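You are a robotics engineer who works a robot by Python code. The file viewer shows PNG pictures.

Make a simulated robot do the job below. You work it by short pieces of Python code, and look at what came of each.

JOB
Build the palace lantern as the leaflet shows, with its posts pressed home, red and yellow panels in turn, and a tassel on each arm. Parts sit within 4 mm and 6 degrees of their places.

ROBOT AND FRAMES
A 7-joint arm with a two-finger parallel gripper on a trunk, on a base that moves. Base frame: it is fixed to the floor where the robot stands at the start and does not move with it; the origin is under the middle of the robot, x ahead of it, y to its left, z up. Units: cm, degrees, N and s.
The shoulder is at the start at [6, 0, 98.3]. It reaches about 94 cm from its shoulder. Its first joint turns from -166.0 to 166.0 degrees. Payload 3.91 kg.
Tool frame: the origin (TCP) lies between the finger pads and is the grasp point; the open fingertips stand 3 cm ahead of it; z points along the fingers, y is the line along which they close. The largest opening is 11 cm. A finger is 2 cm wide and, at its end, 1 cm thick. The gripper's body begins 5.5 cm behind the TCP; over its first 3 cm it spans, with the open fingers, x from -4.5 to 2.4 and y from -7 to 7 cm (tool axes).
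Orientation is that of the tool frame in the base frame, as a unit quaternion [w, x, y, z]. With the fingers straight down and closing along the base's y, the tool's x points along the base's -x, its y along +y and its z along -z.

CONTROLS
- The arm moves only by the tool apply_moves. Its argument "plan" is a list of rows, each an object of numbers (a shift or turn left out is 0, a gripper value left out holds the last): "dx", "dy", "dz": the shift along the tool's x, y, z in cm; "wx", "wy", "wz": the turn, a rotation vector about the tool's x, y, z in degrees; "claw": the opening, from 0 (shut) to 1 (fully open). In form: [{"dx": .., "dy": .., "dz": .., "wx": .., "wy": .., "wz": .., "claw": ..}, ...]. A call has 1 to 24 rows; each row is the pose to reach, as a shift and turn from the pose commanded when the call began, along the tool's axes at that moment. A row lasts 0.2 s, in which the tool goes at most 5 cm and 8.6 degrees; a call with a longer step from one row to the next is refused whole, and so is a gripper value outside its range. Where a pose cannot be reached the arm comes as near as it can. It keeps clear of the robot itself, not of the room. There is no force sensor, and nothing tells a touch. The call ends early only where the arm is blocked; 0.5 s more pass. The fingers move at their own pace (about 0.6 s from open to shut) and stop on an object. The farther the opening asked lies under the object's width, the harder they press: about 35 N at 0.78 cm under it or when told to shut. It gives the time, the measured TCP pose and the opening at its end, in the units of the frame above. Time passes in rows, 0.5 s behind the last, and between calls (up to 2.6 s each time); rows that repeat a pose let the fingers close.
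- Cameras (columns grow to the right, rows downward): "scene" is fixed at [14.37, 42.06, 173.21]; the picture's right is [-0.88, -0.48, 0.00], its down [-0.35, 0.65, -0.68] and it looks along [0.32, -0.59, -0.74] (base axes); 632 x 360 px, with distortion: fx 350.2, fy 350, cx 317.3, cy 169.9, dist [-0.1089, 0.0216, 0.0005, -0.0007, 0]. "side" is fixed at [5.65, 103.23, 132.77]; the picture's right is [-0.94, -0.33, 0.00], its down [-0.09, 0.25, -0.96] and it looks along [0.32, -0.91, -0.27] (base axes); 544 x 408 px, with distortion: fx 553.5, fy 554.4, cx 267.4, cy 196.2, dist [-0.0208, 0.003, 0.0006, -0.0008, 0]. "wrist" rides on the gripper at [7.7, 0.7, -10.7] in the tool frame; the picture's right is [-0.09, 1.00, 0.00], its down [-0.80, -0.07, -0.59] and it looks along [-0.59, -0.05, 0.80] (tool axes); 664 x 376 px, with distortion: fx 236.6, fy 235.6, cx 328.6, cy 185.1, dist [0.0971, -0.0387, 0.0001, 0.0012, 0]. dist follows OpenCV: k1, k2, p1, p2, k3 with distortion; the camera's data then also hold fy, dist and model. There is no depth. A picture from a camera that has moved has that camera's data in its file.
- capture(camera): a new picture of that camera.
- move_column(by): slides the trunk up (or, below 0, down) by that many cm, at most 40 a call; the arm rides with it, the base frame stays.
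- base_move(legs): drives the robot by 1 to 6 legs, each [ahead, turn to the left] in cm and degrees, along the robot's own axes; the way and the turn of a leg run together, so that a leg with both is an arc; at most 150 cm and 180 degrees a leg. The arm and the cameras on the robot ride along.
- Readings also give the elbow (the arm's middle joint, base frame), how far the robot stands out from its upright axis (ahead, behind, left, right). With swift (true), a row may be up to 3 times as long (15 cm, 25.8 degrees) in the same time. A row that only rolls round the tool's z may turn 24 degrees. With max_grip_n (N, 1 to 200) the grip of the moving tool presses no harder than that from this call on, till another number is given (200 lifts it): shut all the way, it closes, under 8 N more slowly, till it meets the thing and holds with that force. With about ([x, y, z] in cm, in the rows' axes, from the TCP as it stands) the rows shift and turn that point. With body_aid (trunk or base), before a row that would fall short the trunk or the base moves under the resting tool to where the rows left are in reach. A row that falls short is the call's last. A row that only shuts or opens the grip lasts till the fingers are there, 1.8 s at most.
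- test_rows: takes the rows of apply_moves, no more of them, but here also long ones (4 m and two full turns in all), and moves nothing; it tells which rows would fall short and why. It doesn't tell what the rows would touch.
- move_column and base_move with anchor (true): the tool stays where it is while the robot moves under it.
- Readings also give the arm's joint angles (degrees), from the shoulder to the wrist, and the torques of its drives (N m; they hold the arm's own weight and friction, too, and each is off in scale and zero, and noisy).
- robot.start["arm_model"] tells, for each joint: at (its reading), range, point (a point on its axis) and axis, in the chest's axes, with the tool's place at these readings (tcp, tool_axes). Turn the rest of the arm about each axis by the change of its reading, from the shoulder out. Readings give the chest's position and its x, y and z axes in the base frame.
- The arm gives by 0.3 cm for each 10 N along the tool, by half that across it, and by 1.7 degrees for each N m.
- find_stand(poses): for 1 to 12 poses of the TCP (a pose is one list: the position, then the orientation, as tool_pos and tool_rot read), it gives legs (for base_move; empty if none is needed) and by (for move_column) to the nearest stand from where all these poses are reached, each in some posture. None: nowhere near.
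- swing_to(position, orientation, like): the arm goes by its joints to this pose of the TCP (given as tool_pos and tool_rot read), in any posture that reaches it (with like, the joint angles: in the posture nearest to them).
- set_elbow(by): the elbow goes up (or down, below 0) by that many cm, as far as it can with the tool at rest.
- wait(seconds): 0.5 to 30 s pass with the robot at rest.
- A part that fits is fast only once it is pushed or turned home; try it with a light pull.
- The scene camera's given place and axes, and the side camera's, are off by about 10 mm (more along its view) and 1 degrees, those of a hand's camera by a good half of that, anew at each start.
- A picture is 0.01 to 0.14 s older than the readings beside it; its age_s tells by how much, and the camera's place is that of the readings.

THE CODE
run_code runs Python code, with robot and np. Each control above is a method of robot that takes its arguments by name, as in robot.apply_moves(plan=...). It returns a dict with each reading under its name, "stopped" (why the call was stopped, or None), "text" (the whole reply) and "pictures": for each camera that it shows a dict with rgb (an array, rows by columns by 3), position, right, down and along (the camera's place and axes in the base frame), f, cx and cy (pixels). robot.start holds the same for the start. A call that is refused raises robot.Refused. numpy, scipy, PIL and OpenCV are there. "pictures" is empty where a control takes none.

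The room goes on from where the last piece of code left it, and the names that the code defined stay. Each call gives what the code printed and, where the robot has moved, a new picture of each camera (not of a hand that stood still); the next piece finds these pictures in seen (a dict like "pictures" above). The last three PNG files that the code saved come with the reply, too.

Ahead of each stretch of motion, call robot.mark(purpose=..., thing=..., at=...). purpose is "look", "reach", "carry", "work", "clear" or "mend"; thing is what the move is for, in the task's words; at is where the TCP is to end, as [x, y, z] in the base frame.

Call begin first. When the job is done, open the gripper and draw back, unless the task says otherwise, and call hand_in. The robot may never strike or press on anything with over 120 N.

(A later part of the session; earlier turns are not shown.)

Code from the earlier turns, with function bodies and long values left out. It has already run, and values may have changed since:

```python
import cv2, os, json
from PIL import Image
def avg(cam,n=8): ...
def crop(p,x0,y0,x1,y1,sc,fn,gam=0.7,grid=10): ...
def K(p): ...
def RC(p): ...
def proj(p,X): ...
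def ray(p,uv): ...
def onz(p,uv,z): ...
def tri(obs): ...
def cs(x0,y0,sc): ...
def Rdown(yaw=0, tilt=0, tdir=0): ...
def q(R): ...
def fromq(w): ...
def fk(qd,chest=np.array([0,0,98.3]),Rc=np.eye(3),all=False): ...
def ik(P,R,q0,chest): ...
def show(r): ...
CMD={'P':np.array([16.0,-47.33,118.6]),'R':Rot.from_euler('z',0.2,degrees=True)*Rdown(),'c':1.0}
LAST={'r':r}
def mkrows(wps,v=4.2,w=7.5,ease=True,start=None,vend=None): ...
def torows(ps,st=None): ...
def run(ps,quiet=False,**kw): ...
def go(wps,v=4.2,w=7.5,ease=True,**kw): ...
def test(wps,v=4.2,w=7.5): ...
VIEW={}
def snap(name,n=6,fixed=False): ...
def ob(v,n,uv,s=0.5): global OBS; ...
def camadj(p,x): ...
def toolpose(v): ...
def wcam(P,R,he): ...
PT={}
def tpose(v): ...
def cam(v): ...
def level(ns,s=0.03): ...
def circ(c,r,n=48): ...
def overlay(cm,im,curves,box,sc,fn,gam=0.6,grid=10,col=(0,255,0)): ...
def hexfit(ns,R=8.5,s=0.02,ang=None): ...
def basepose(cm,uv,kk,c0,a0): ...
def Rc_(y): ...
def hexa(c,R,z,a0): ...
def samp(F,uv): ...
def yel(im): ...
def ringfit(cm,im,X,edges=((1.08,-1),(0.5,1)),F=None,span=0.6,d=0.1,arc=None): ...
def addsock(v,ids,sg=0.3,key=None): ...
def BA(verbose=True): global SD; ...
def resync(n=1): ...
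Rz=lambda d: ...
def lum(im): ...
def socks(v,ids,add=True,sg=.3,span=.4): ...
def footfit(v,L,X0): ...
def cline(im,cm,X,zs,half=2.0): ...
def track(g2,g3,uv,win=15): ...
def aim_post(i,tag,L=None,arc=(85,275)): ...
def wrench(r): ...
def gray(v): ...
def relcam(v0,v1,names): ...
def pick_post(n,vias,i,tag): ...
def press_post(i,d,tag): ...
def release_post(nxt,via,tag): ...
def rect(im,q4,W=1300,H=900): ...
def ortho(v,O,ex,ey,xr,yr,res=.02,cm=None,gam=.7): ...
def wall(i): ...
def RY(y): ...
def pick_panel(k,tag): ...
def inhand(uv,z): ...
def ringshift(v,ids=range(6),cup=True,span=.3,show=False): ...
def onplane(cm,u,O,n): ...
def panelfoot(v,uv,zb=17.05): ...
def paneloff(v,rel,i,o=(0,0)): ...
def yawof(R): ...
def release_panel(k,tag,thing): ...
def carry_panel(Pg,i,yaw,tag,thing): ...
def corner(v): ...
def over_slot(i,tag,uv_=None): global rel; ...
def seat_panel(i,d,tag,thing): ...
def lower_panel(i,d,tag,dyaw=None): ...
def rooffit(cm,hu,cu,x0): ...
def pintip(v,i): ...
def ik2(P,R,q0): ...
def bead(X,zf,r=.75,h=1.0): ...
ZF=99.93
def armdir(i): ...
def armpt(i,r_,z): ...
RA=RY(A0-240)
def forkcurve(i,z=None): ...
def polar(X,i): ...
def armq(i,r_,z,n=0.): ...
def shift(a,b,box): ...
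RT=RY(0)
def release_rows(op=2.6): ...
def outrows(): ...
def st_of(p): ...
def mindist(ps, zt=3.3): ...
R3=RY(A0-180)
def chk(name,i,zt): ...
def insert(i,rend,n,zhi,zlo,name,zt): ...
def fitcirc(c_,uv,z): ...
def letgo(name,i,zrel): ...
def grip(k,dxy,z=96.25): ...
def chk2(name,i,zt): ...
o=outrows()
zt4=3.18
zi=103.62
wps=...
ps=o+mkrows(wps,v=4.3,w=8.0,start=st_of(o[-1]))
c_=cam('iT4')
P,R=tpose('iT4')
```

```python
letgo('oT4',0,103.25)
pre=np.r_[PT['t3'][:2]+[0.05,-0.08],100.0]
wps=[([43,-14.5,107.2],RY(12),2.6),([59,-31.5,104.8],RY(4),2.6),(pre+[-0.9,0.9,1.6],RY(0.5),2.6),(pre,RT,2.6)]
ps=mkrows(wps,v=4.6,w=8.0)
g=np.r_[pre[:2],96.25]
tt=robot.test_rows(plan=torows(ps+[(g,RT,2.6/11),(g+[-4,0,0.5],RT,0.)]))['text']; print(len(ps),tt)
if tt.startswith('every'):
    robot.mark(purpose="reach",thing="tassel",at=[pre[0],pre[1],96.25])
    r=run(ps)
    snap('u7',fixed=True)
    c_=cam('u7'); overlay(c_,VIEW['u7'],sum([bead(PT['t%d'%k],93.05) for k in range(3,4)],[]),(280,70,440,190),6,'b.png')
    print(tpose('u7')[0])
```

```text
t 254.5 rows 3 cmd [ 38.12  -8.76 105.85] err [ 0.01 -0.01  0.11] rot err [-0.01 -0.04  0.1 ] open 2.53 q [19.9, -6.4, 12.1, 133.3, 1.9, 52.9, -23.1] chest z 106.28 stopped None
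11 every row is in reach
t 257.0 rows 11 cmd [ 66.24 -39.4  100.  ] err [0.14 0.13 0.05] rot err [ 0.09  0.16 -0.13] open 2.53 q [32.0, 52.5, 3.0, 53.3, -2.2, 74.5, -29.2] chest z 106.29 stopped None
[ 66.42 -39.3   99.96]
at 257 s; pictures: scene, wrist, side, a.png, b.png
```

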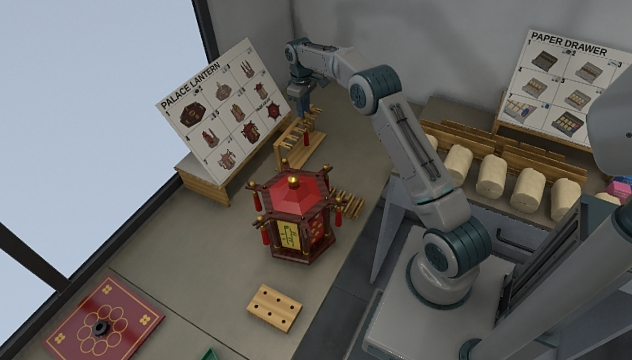

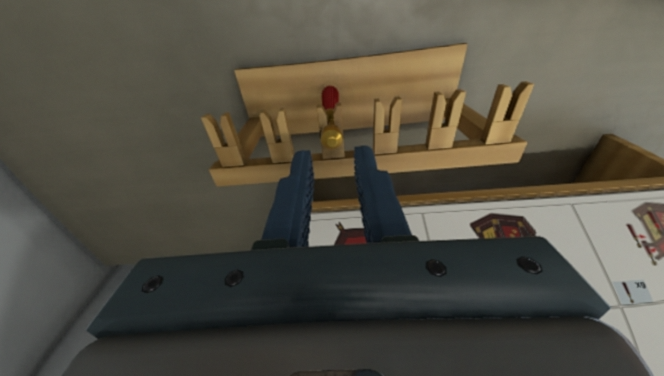

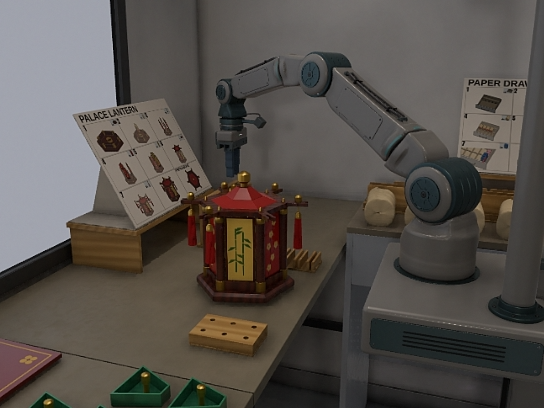

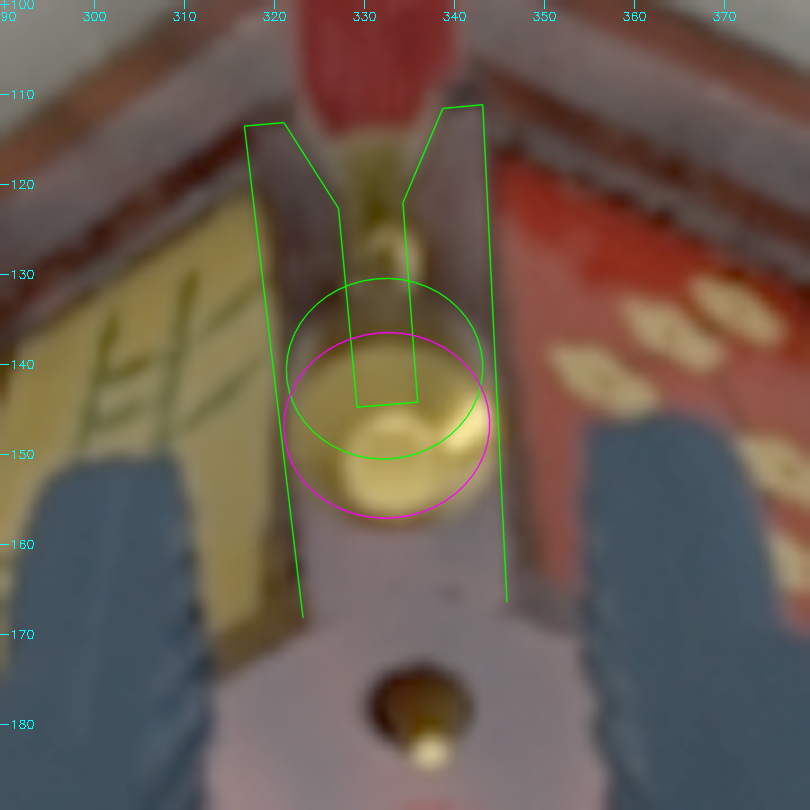

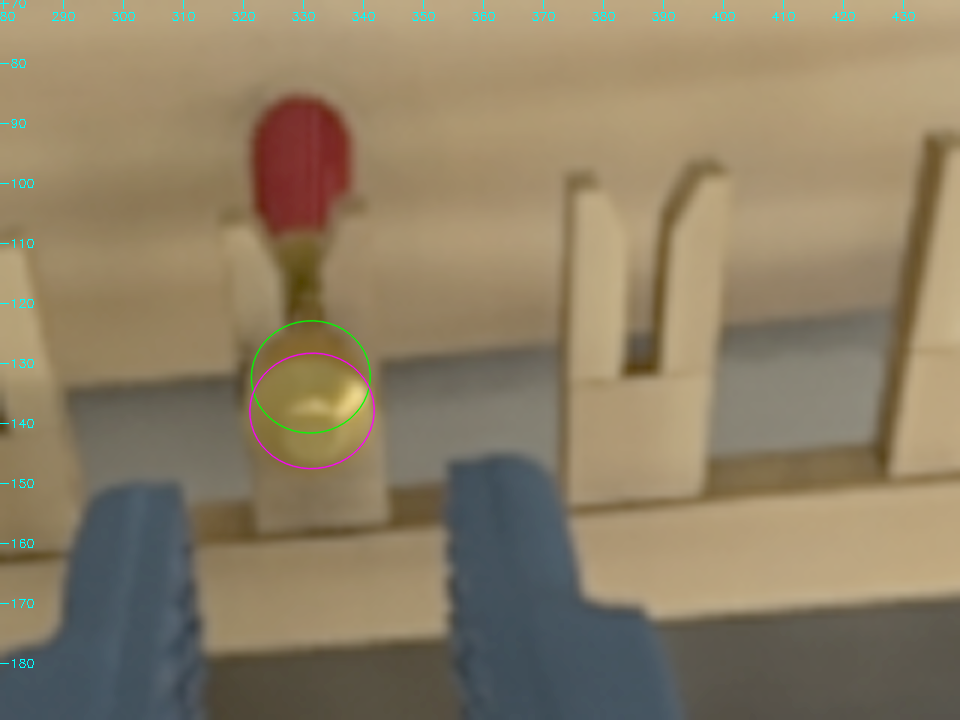

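```python
zt3=grip(3,[0.0,-0.1],96.27)
zi=103.68
o=outrows()
wps=[([62.0,-39.2,97.3],RY(0),0,2.0),([52,-31,102.3],RY(-6),0),([39.5,-21,zi],RY(-17),0),(armq(0,16.9,zi,0),RY(-29),0),([34.2,1.0,zi],RY(-39),0),(armq(1,16.3,zi,1.2),RA,0),(armq(1,15.1,zi),RA,0,1.6)]
ps=o+mkrows(wps,v=4.3,w=8.0,start=st_of(o[-1]))
mindist(ps); print(len(ps),robot.test_rows(plan=torows(ps+[(armq(1,11.75,103.3),RA,0.)]))['text'])
print(robot.start['arm_model'])
```

```text
t 259.3 rows 7 cmd [ 66.19 -39.42  96.27] err [ 0.03  0.16 -0.02] rot err [-0.02  0.05 -0.13] open 1.44 q [32.1, 53.9, 2.9, 56.9, -2.3, 69.4, -29.2] chest z 106.28 stopped None
[ 66.17 -39.29  96.23]
[66.1, -39.4, 96.7, -0.0, 24.8, 37.5]
[65.2, -39.4, 96.7, -0.0, 24.6, 37.1]
[63.9, -39.4, 96.7, -0.0, 24.3, 36.5]
[62.9, -39.3, 97.0, -0.0, 24.0, 36.1]
[60.7, -38.7, 97.9, -1.0, 23.1, 34.7]
[57.7, -36.3, 99.7, -3.0, 20.8, 31.6]
[54.4, -33.2, 101.5, -5.0, 16.6, 27.8]
[51.2, -30.4, 102.5, -7.0, 12.5, 24.6]
[47.7, -27.9, 103.0, -10.0, 9.1, 22.1]
[44.2, -25.3, 103.4, -13.0, 6.6, 20.3]
[41.0, -22.6, 103.6, -16.0, 6.1, 18.9]
[38.3, -19.6, 103.7, -19.0, 7.6, 17.8]
[35.5, -16.0, 103.7, -23.0, 6.8, 17.4]
[33.5, -12.2, 103.7, -27.0, 4.0, 17.2]
[33.2, -8.2, 103.7, -31.0, 3.2, 16.5]
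[33.5, -3.8, 103.7, -35.0, 6.1, 16.2]
[34.1, 0.4, 103.7, -38.0, 6.9, 16.7]
[36.3, 4.4, 103.7, -44.0, 3.7, 16.7]
[38.4, 5.0, 103.7, -46.0, 1.9, 15.5]
[39.0, 5.0, 103.7, -46.0, 1.4, 15.1]
20 every row is in reach
{'at': [98.24, 5.22, 2.61, 98.48, -0.32, 76.32, -95.57], 'range': [[-164.0, 164.0], [-84.0, 118.0], [-147.0, 147.0], [2.0, 147.0], [-164.0, 164.0], [-115.0, 115.0], [-172.0, 172.0]], 'point': [[6.0, 0.0, -15.99], [6.0, 0.0, 0.01], [5.85, -1.02, 11.36], [5.14, -7.16, 37.51], [3.98, -18.88, 38.53], [1.72, -41.89, 32.9], [1.71, -41.89, 25.9]], 'axis': [[0.0, 0.0, -1.0], [0.9897, -0.1434, 0.0], [-0.013, -0.0899, 0.9959], [0.9951, -0.0984, 0.0041], [-0.0947, -0.967, -0.2366], [0.9953, -0.0971, -0.0012], [-0.0012, 0.0002, -1.0]], 'slides': [False, False, False, False, False, False, False], 'tcp': [1.7, -41.89, 12.4], 'tool_axes': [[-1.0, 0.0, 0.0012], [0.0, 1.0, 0.0002], [-0.0012, 0.0002, -1.0]]}
at 259 s; pictures: scene, wrist, side, a.png
```

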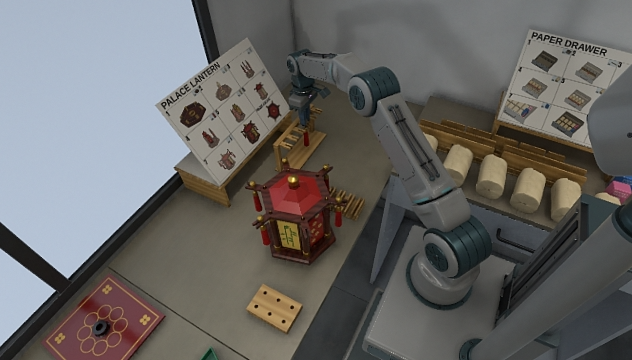

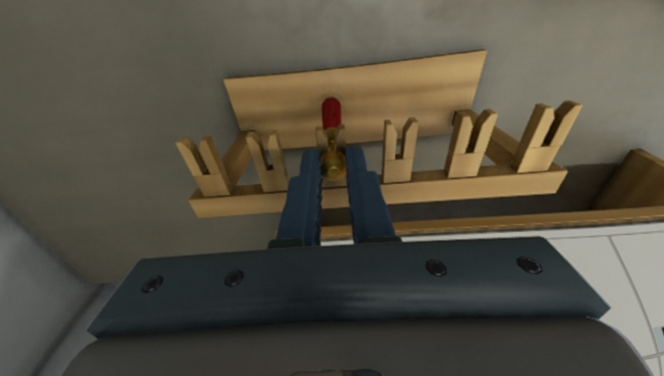

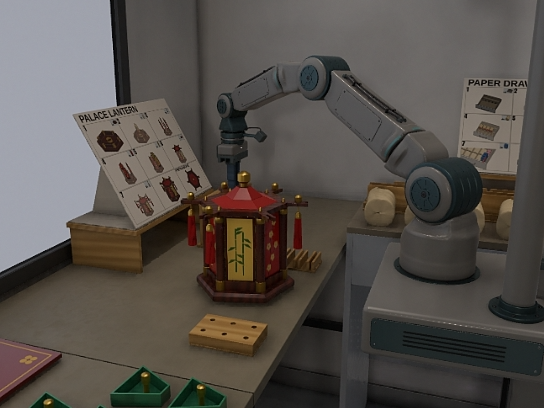

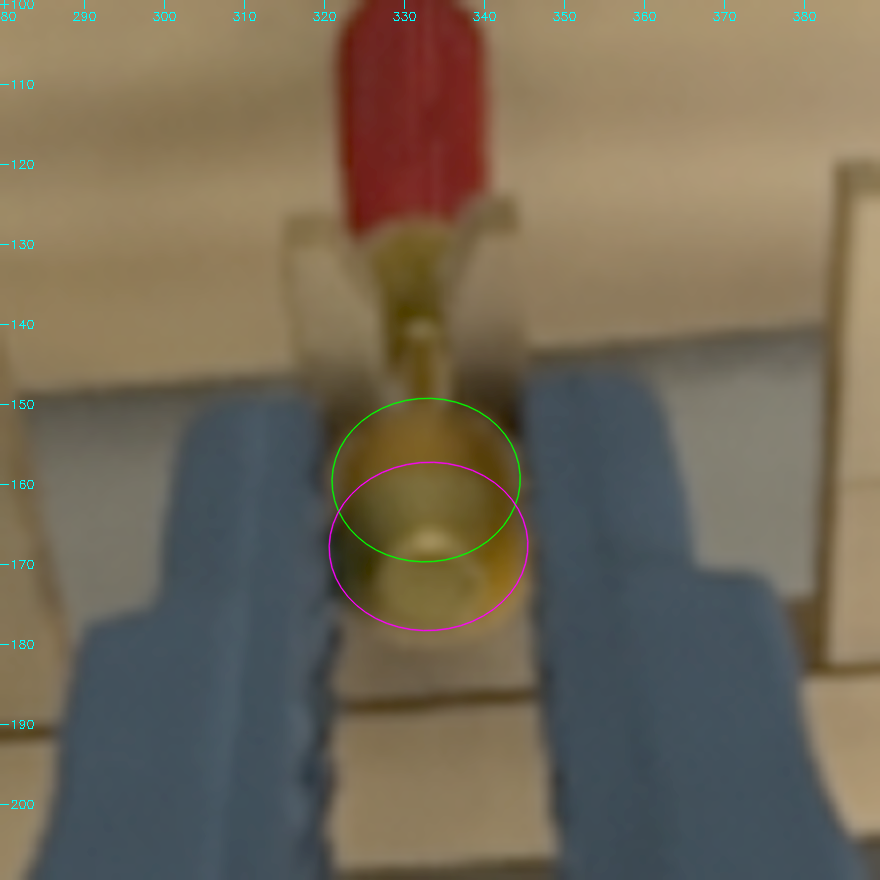

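```python
zt3=3.2; zi=103.63
wps=[([62.0,-39.2,97.3],RY(0),0,2.0),([52,-31,102.3],RY(-6),0),([39.5,-21,zi],RY(-17),0),(armq(0,17.0,zi,0),RY(-29),0),([34.2,1.0,zi],RY(-39),0),(armq(1,16.3,zi,1.2),RA,0),(armq(1,15.1,zi),RA,0,1.6)]
ps=o+mkrows(wps,v=4.3,w=8.0,start=st_of(o[-1]))
robot.mark(purpose="carry",thing="tassel",at=armq(1,11.8,ZF+zt3).tolist())
r=run(ps)
c_,P=chk2('hT3',1,zt3)
```

```text
t 263.9 rows 21 cmd [ 39.01   4.99 103.63] err [ 0.03 -0.05  0.05] rot err [ 0.05  0.17 -0.06] open 1.44 q [14.2, -0.9, 32.1, 131.7, 1.3, 48.9, 63.1] chest z 106.28 stopped None
TCP [ 39.02   4.96 103.63] polar [[15.06  0.01]] bead under z 100.43080017278562
at 264 s; pictures: scene, wrist, side, a.png, b.png
```

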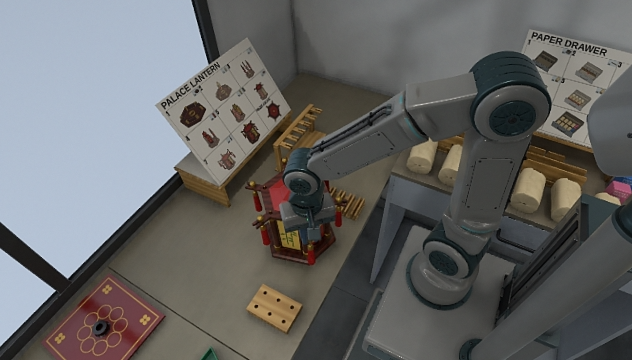

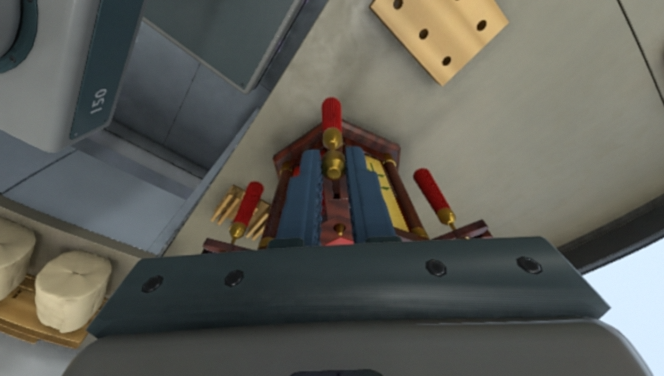

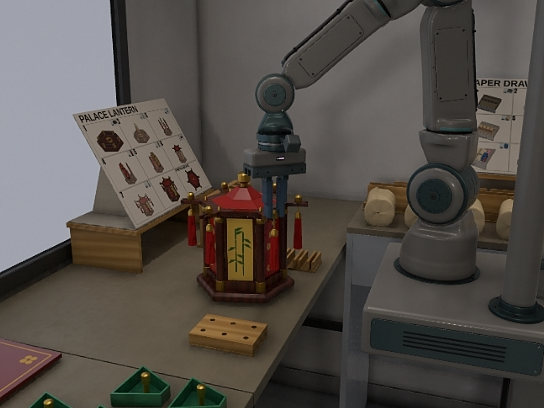

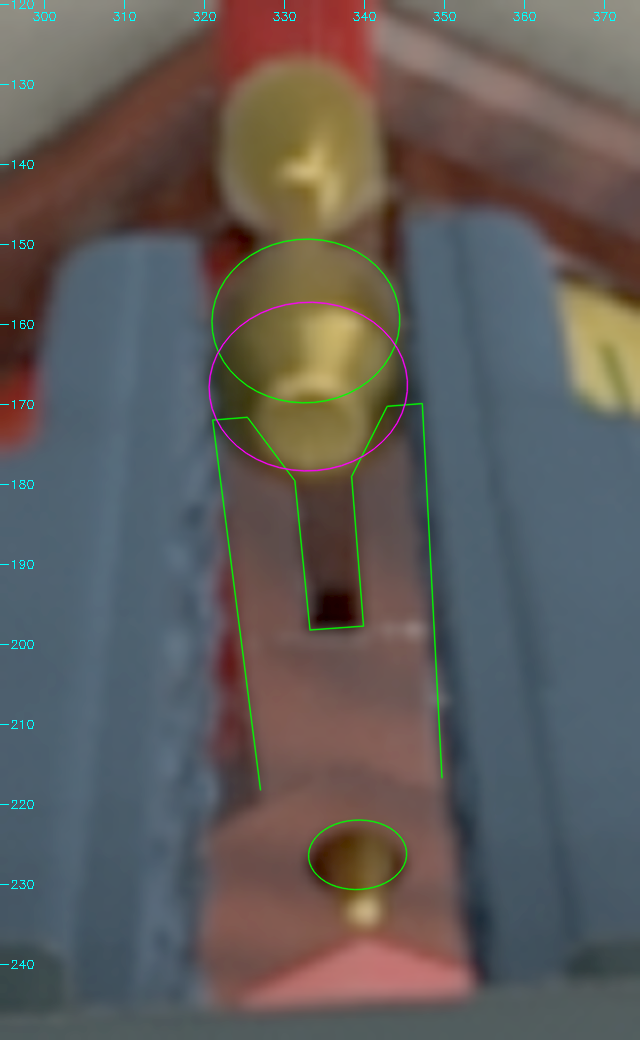

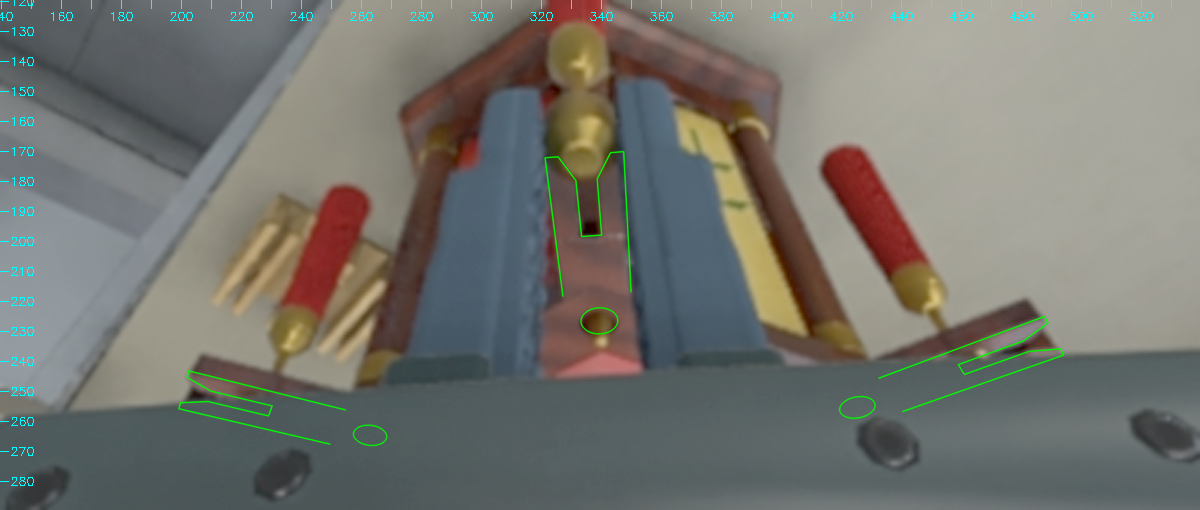

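```python
insert(1,11.85,0.0,103.63,103.24,'iT3',zt3)
c_=cam('iT3'); P,R=tpose('iT3')
overlay(c_,VIEW['iT3'],[forkcurve(1),circ(armpt(1,8.5,ZF),.5)]+bead(P,P[2]-zt3),(290,110,380,230),8,'a.png')
print('side',shift(VIEW['hT3_d'],VIEW['iT3_d'],(185,190,255,300)))
```

```text
t 265.4 rows 6 cmd [ 41.28   2.67 103.24] err [-0.02 -0.09  0.16] rot err [-0.04 -0.04  0.09] open 1.44 q [15.9, 2.0, 29.9, 129.6, -1.3, 48.5, 60.8] chest z 106.29 stopped None
TCP [ 41.24   2.57 103.32] polar [[11.8  0.1]] bead under z 100.1183326376542
side (array([-0., -0.], dtype=float32), 0.9988903085943581)
at 265 s; pictures: scene, wrist, side, a.png
```

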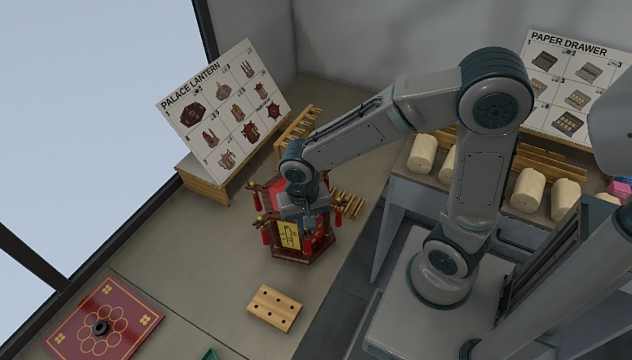

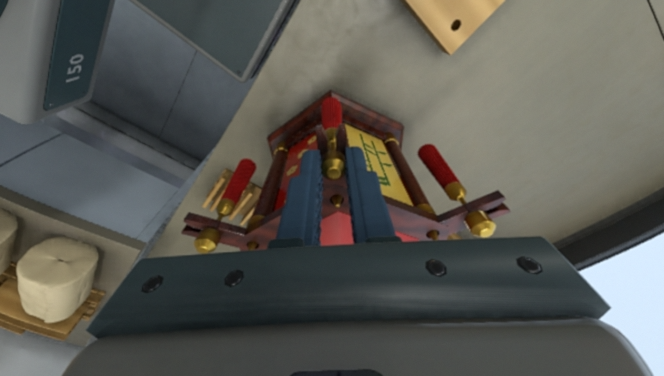

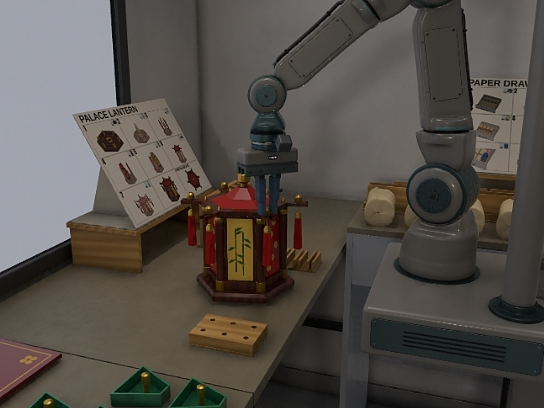

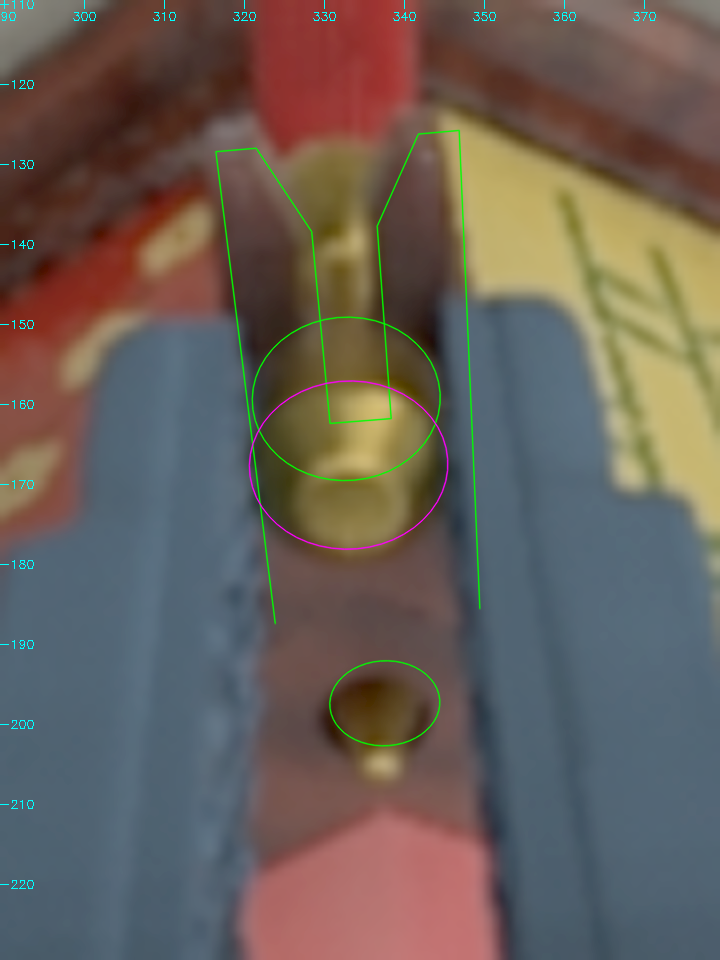

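```python
P0=CMD['P'].copy(); P0[2]=103.3
end=armq(1,14.5,122.0)
robot.mark(purpose="clear",thing="palace lantern",at=end.tolist())
first=[(P0,RA,2.6/11),(P0+[0,0,0.9],RA,2.6/11),(P0+[0,0,3.0],RA,2.6/11)]
ps=first+mkrows([(armq(1,12.6,112),RA,6.0),(end,RA,11.0)],v=4.4,ease=False,start=st_of(first[-1]))
print(robot.test_rows(plan=torows(ps))['text'])
r=run(ps)
snap('fin',8,fixed=True)
c_=cam('fin')
overlay(c_,VIEW['fin'],[forkcurve(i) for i in range(6)]+[(circ(armq(i,11.8,ZF+1.0),.8),(255,0,255)) for i in range(6)],(200,40,470,260),4,'a.png')
crop(VIEW['fin_d'],170,160,330,315,6,'b.png',0.6,0)
crop(VIEW['fin_s'],230,140,370,280,7,'c.png',0.7,0)
```

```text
every row is in reach
t 267.7 rows 7 cmd [ 39.43   4.56 122.  ] err [ 0.19  0.28 -0.01] rot err [ 0.22 -0.02  0.09] open 10.96 q [18.7, -11.2, 30.5, 108.5, 6.1, 81.2, 56.3] chest z 106.28 stopped None
at 268 s; pictures: scene, wrist, side, a.png, b.png, c.png
```

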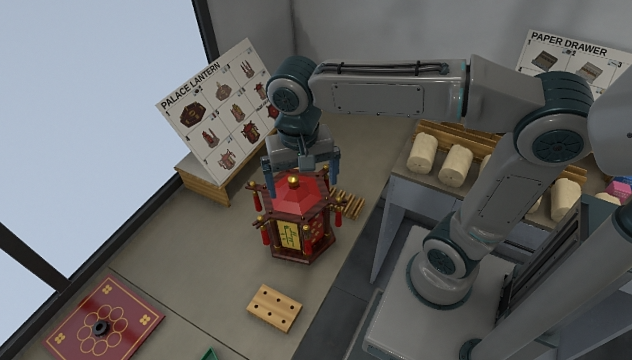

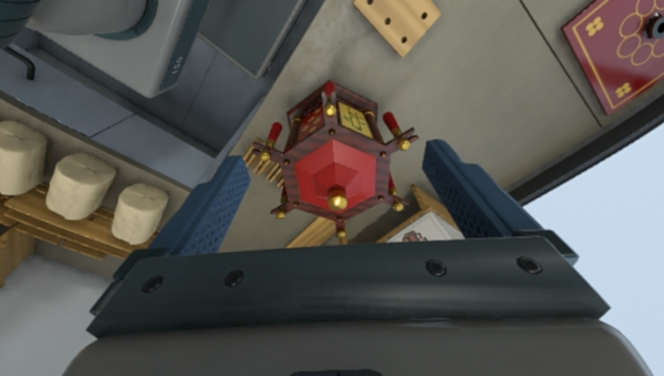

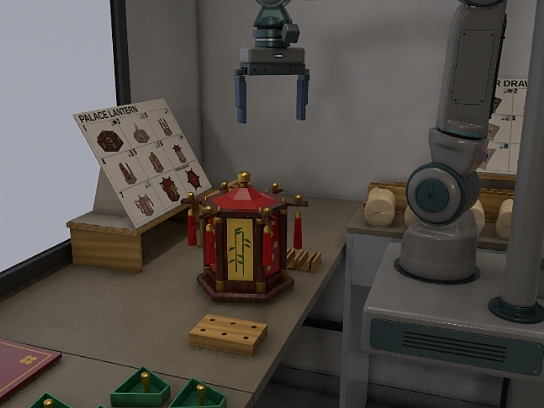

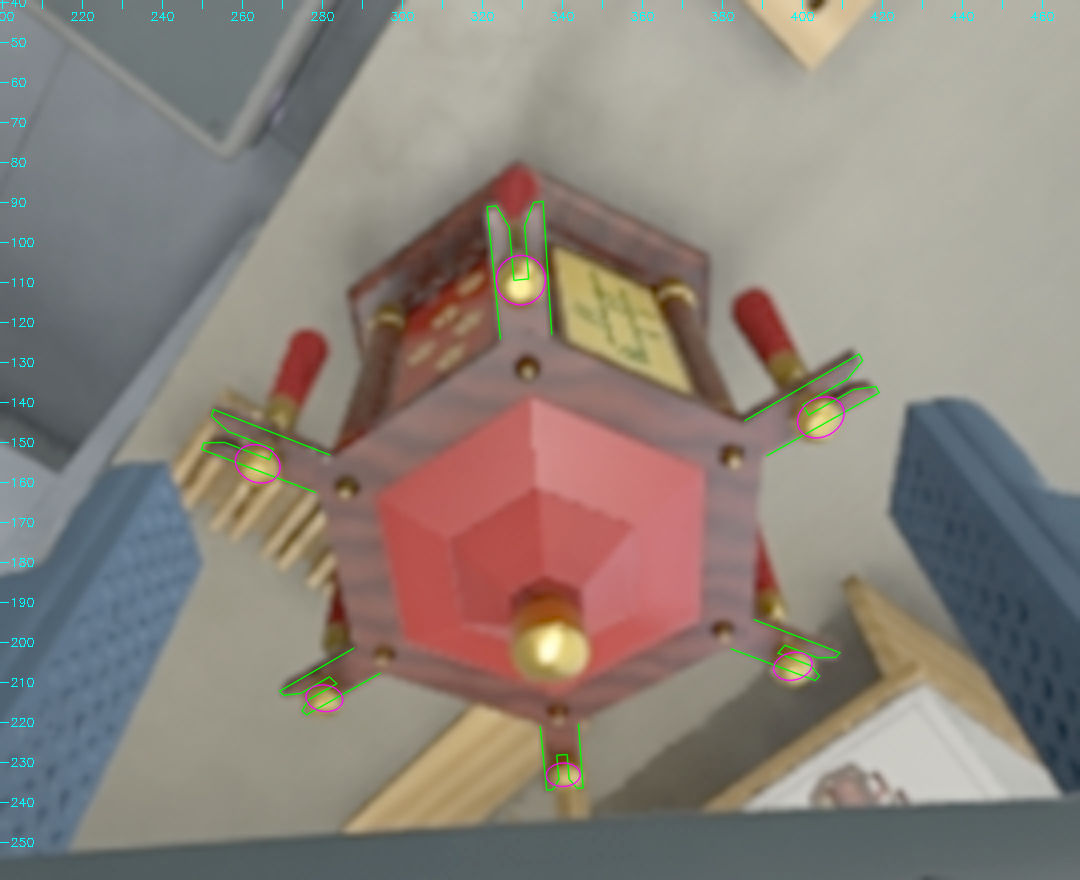

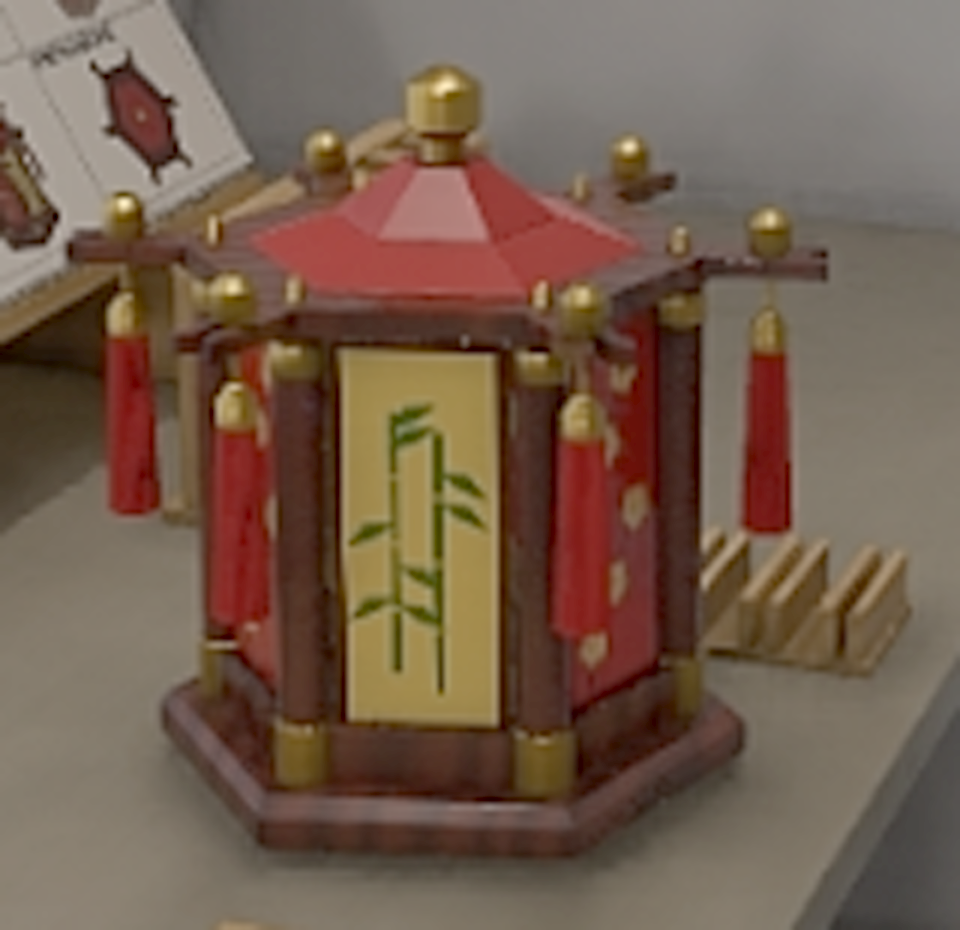

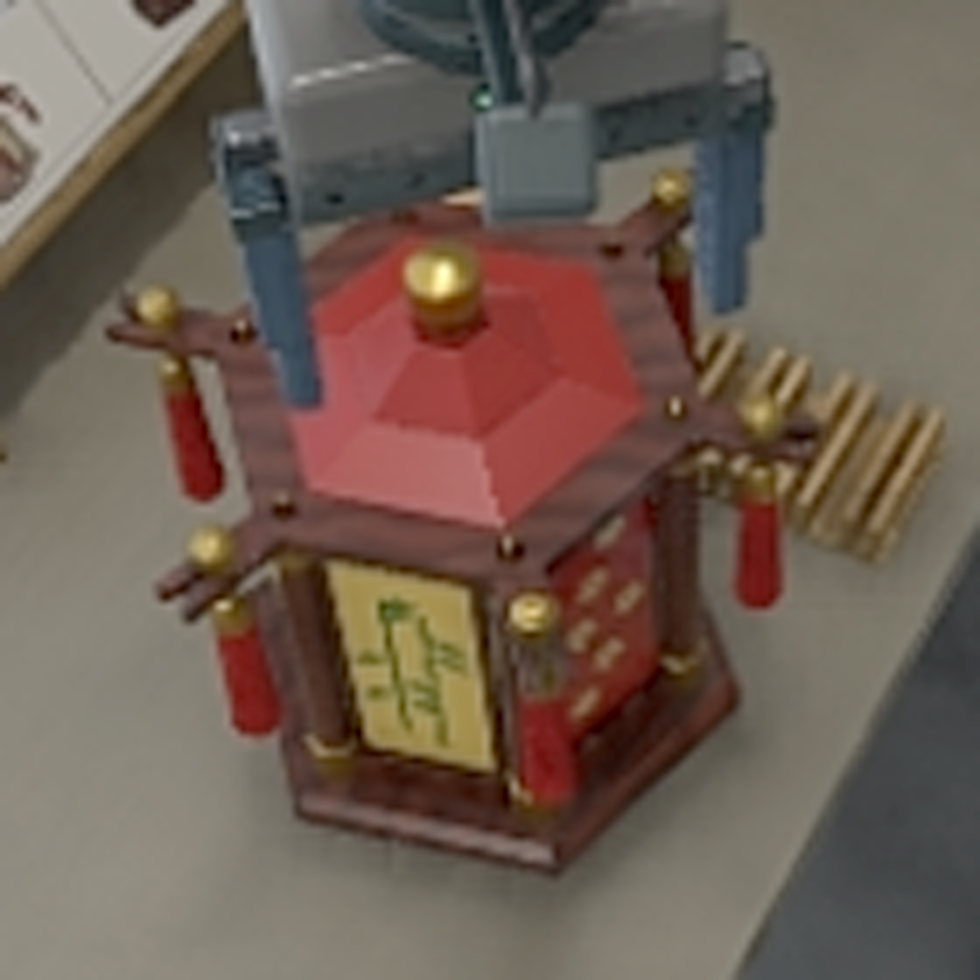

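```python
s0=robot.start['pictures']
a=np.vstack([s0['scene']['rgb'],np.asarray(VIEW['fin_s']['rgb']).astype(np.uint8)])
Image.fromarray(cv2.resize(a,None,fx=1.7,fy=1.7,interpolation=cv2.INTER_CUBIC)).save('a.png')
b=np.hstack([s0['side']['rgb'],np.asarray(VIEW['fin_d']['rgb']).astype(np.uint8)])
Image.fromarray((255*(cv2.resize(b,None,fx=1.5,fy=1.5,interpolation=cv2.INTER_CUBIC)/255.)**0.7).astype(np.uint8)).save('b.png')
for nm,box in [('post rack',(245,280,305,335)),('leaflet',(160,60,250,200)),('panel rack',(345,190,368,220))]:
    print(nm,shift(s0['scene'],VIEW['fin_s'],box))
```

```text
Traceback (most recent call last):
  File "code119", line 7, in <module>
    print(nm,shift(s0['scene'],VIEW['fin_s'],box))
             ~~~~~^^^^^^^^^^^^^^^^^^^^^^^^^^^^^^^
  File "code91", line 5, in shift
    cc,W=cv2.findTransformECC(A,B,W,cv2.MOTION_TRANSLATION,(3,200,1e-6),None,1)
         ~~~~~~~~~~~~~~~~~~~~^^^^^^^^^^^^^^^^^^^^^^^^^^^^^^^^^^^^^^^^^^^^^^^^^^
cv2.error: OpenCV(4.12.0) /io/opencv/modules/video/src/ecc.cpp:589: error: (-7:Iterations do not converge) The algorithm stopped before its convergence. The correlation is going to be minimized. Images may be uncorrelated or non-overlapped in function 'findTransformECC'
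at 268 s; pictures: a.png, b.png
```

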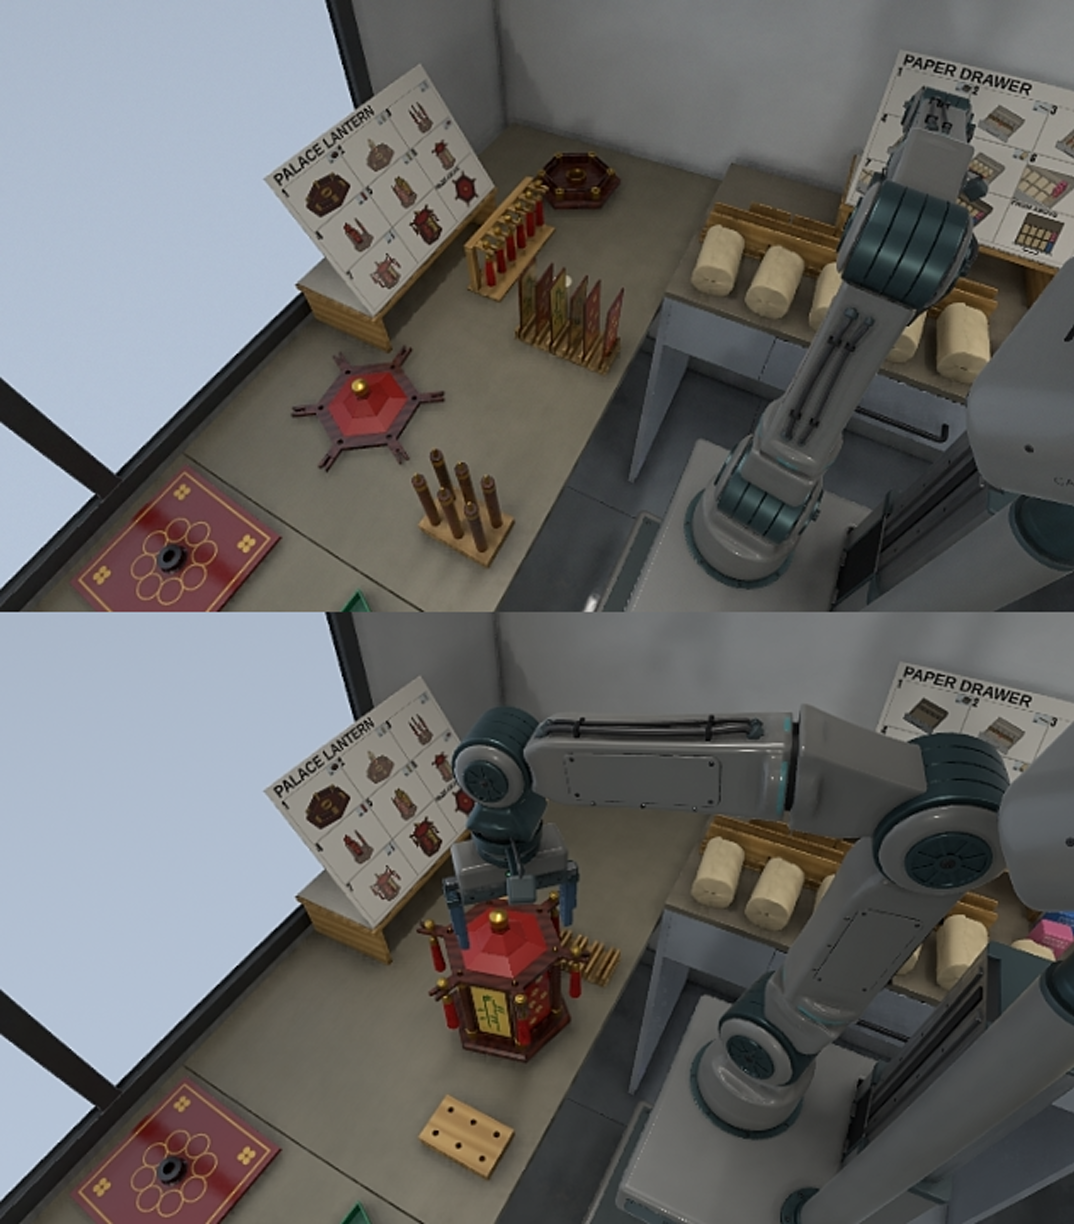

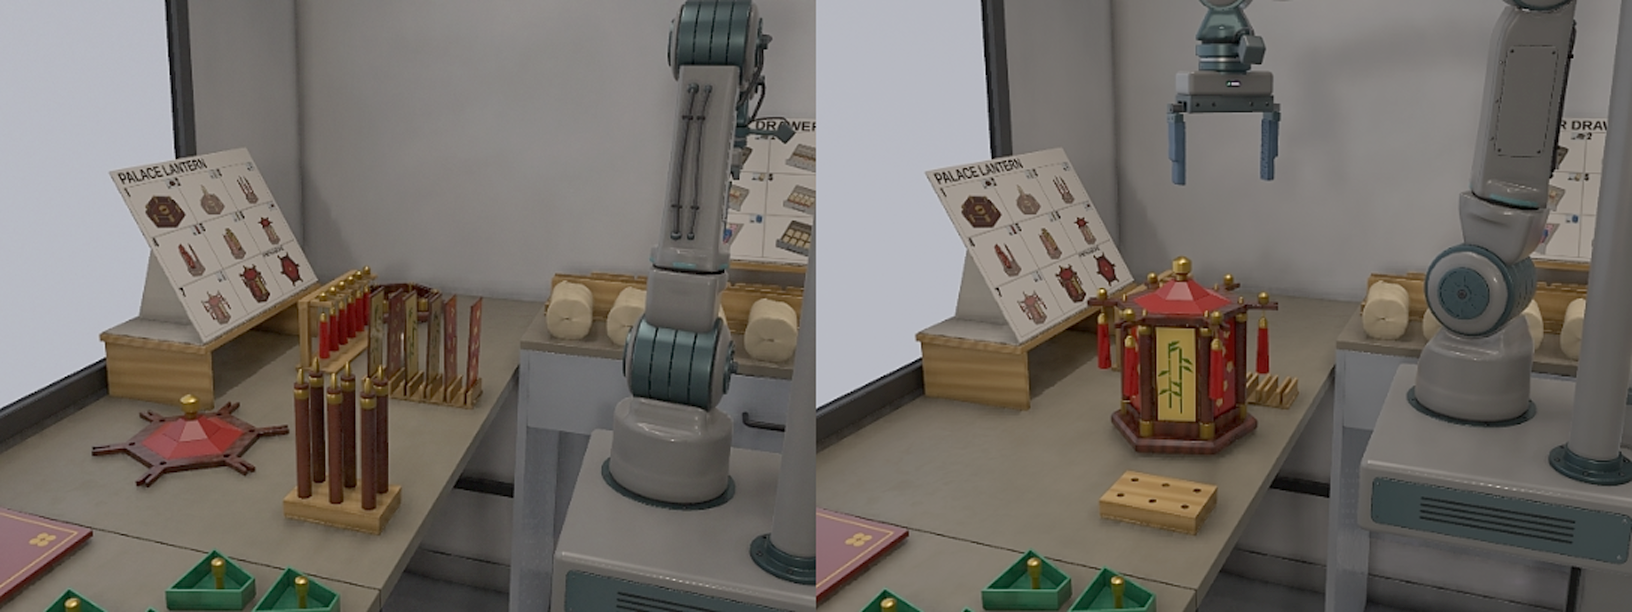

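Request:
hand_in()

```text
Handed in.
```

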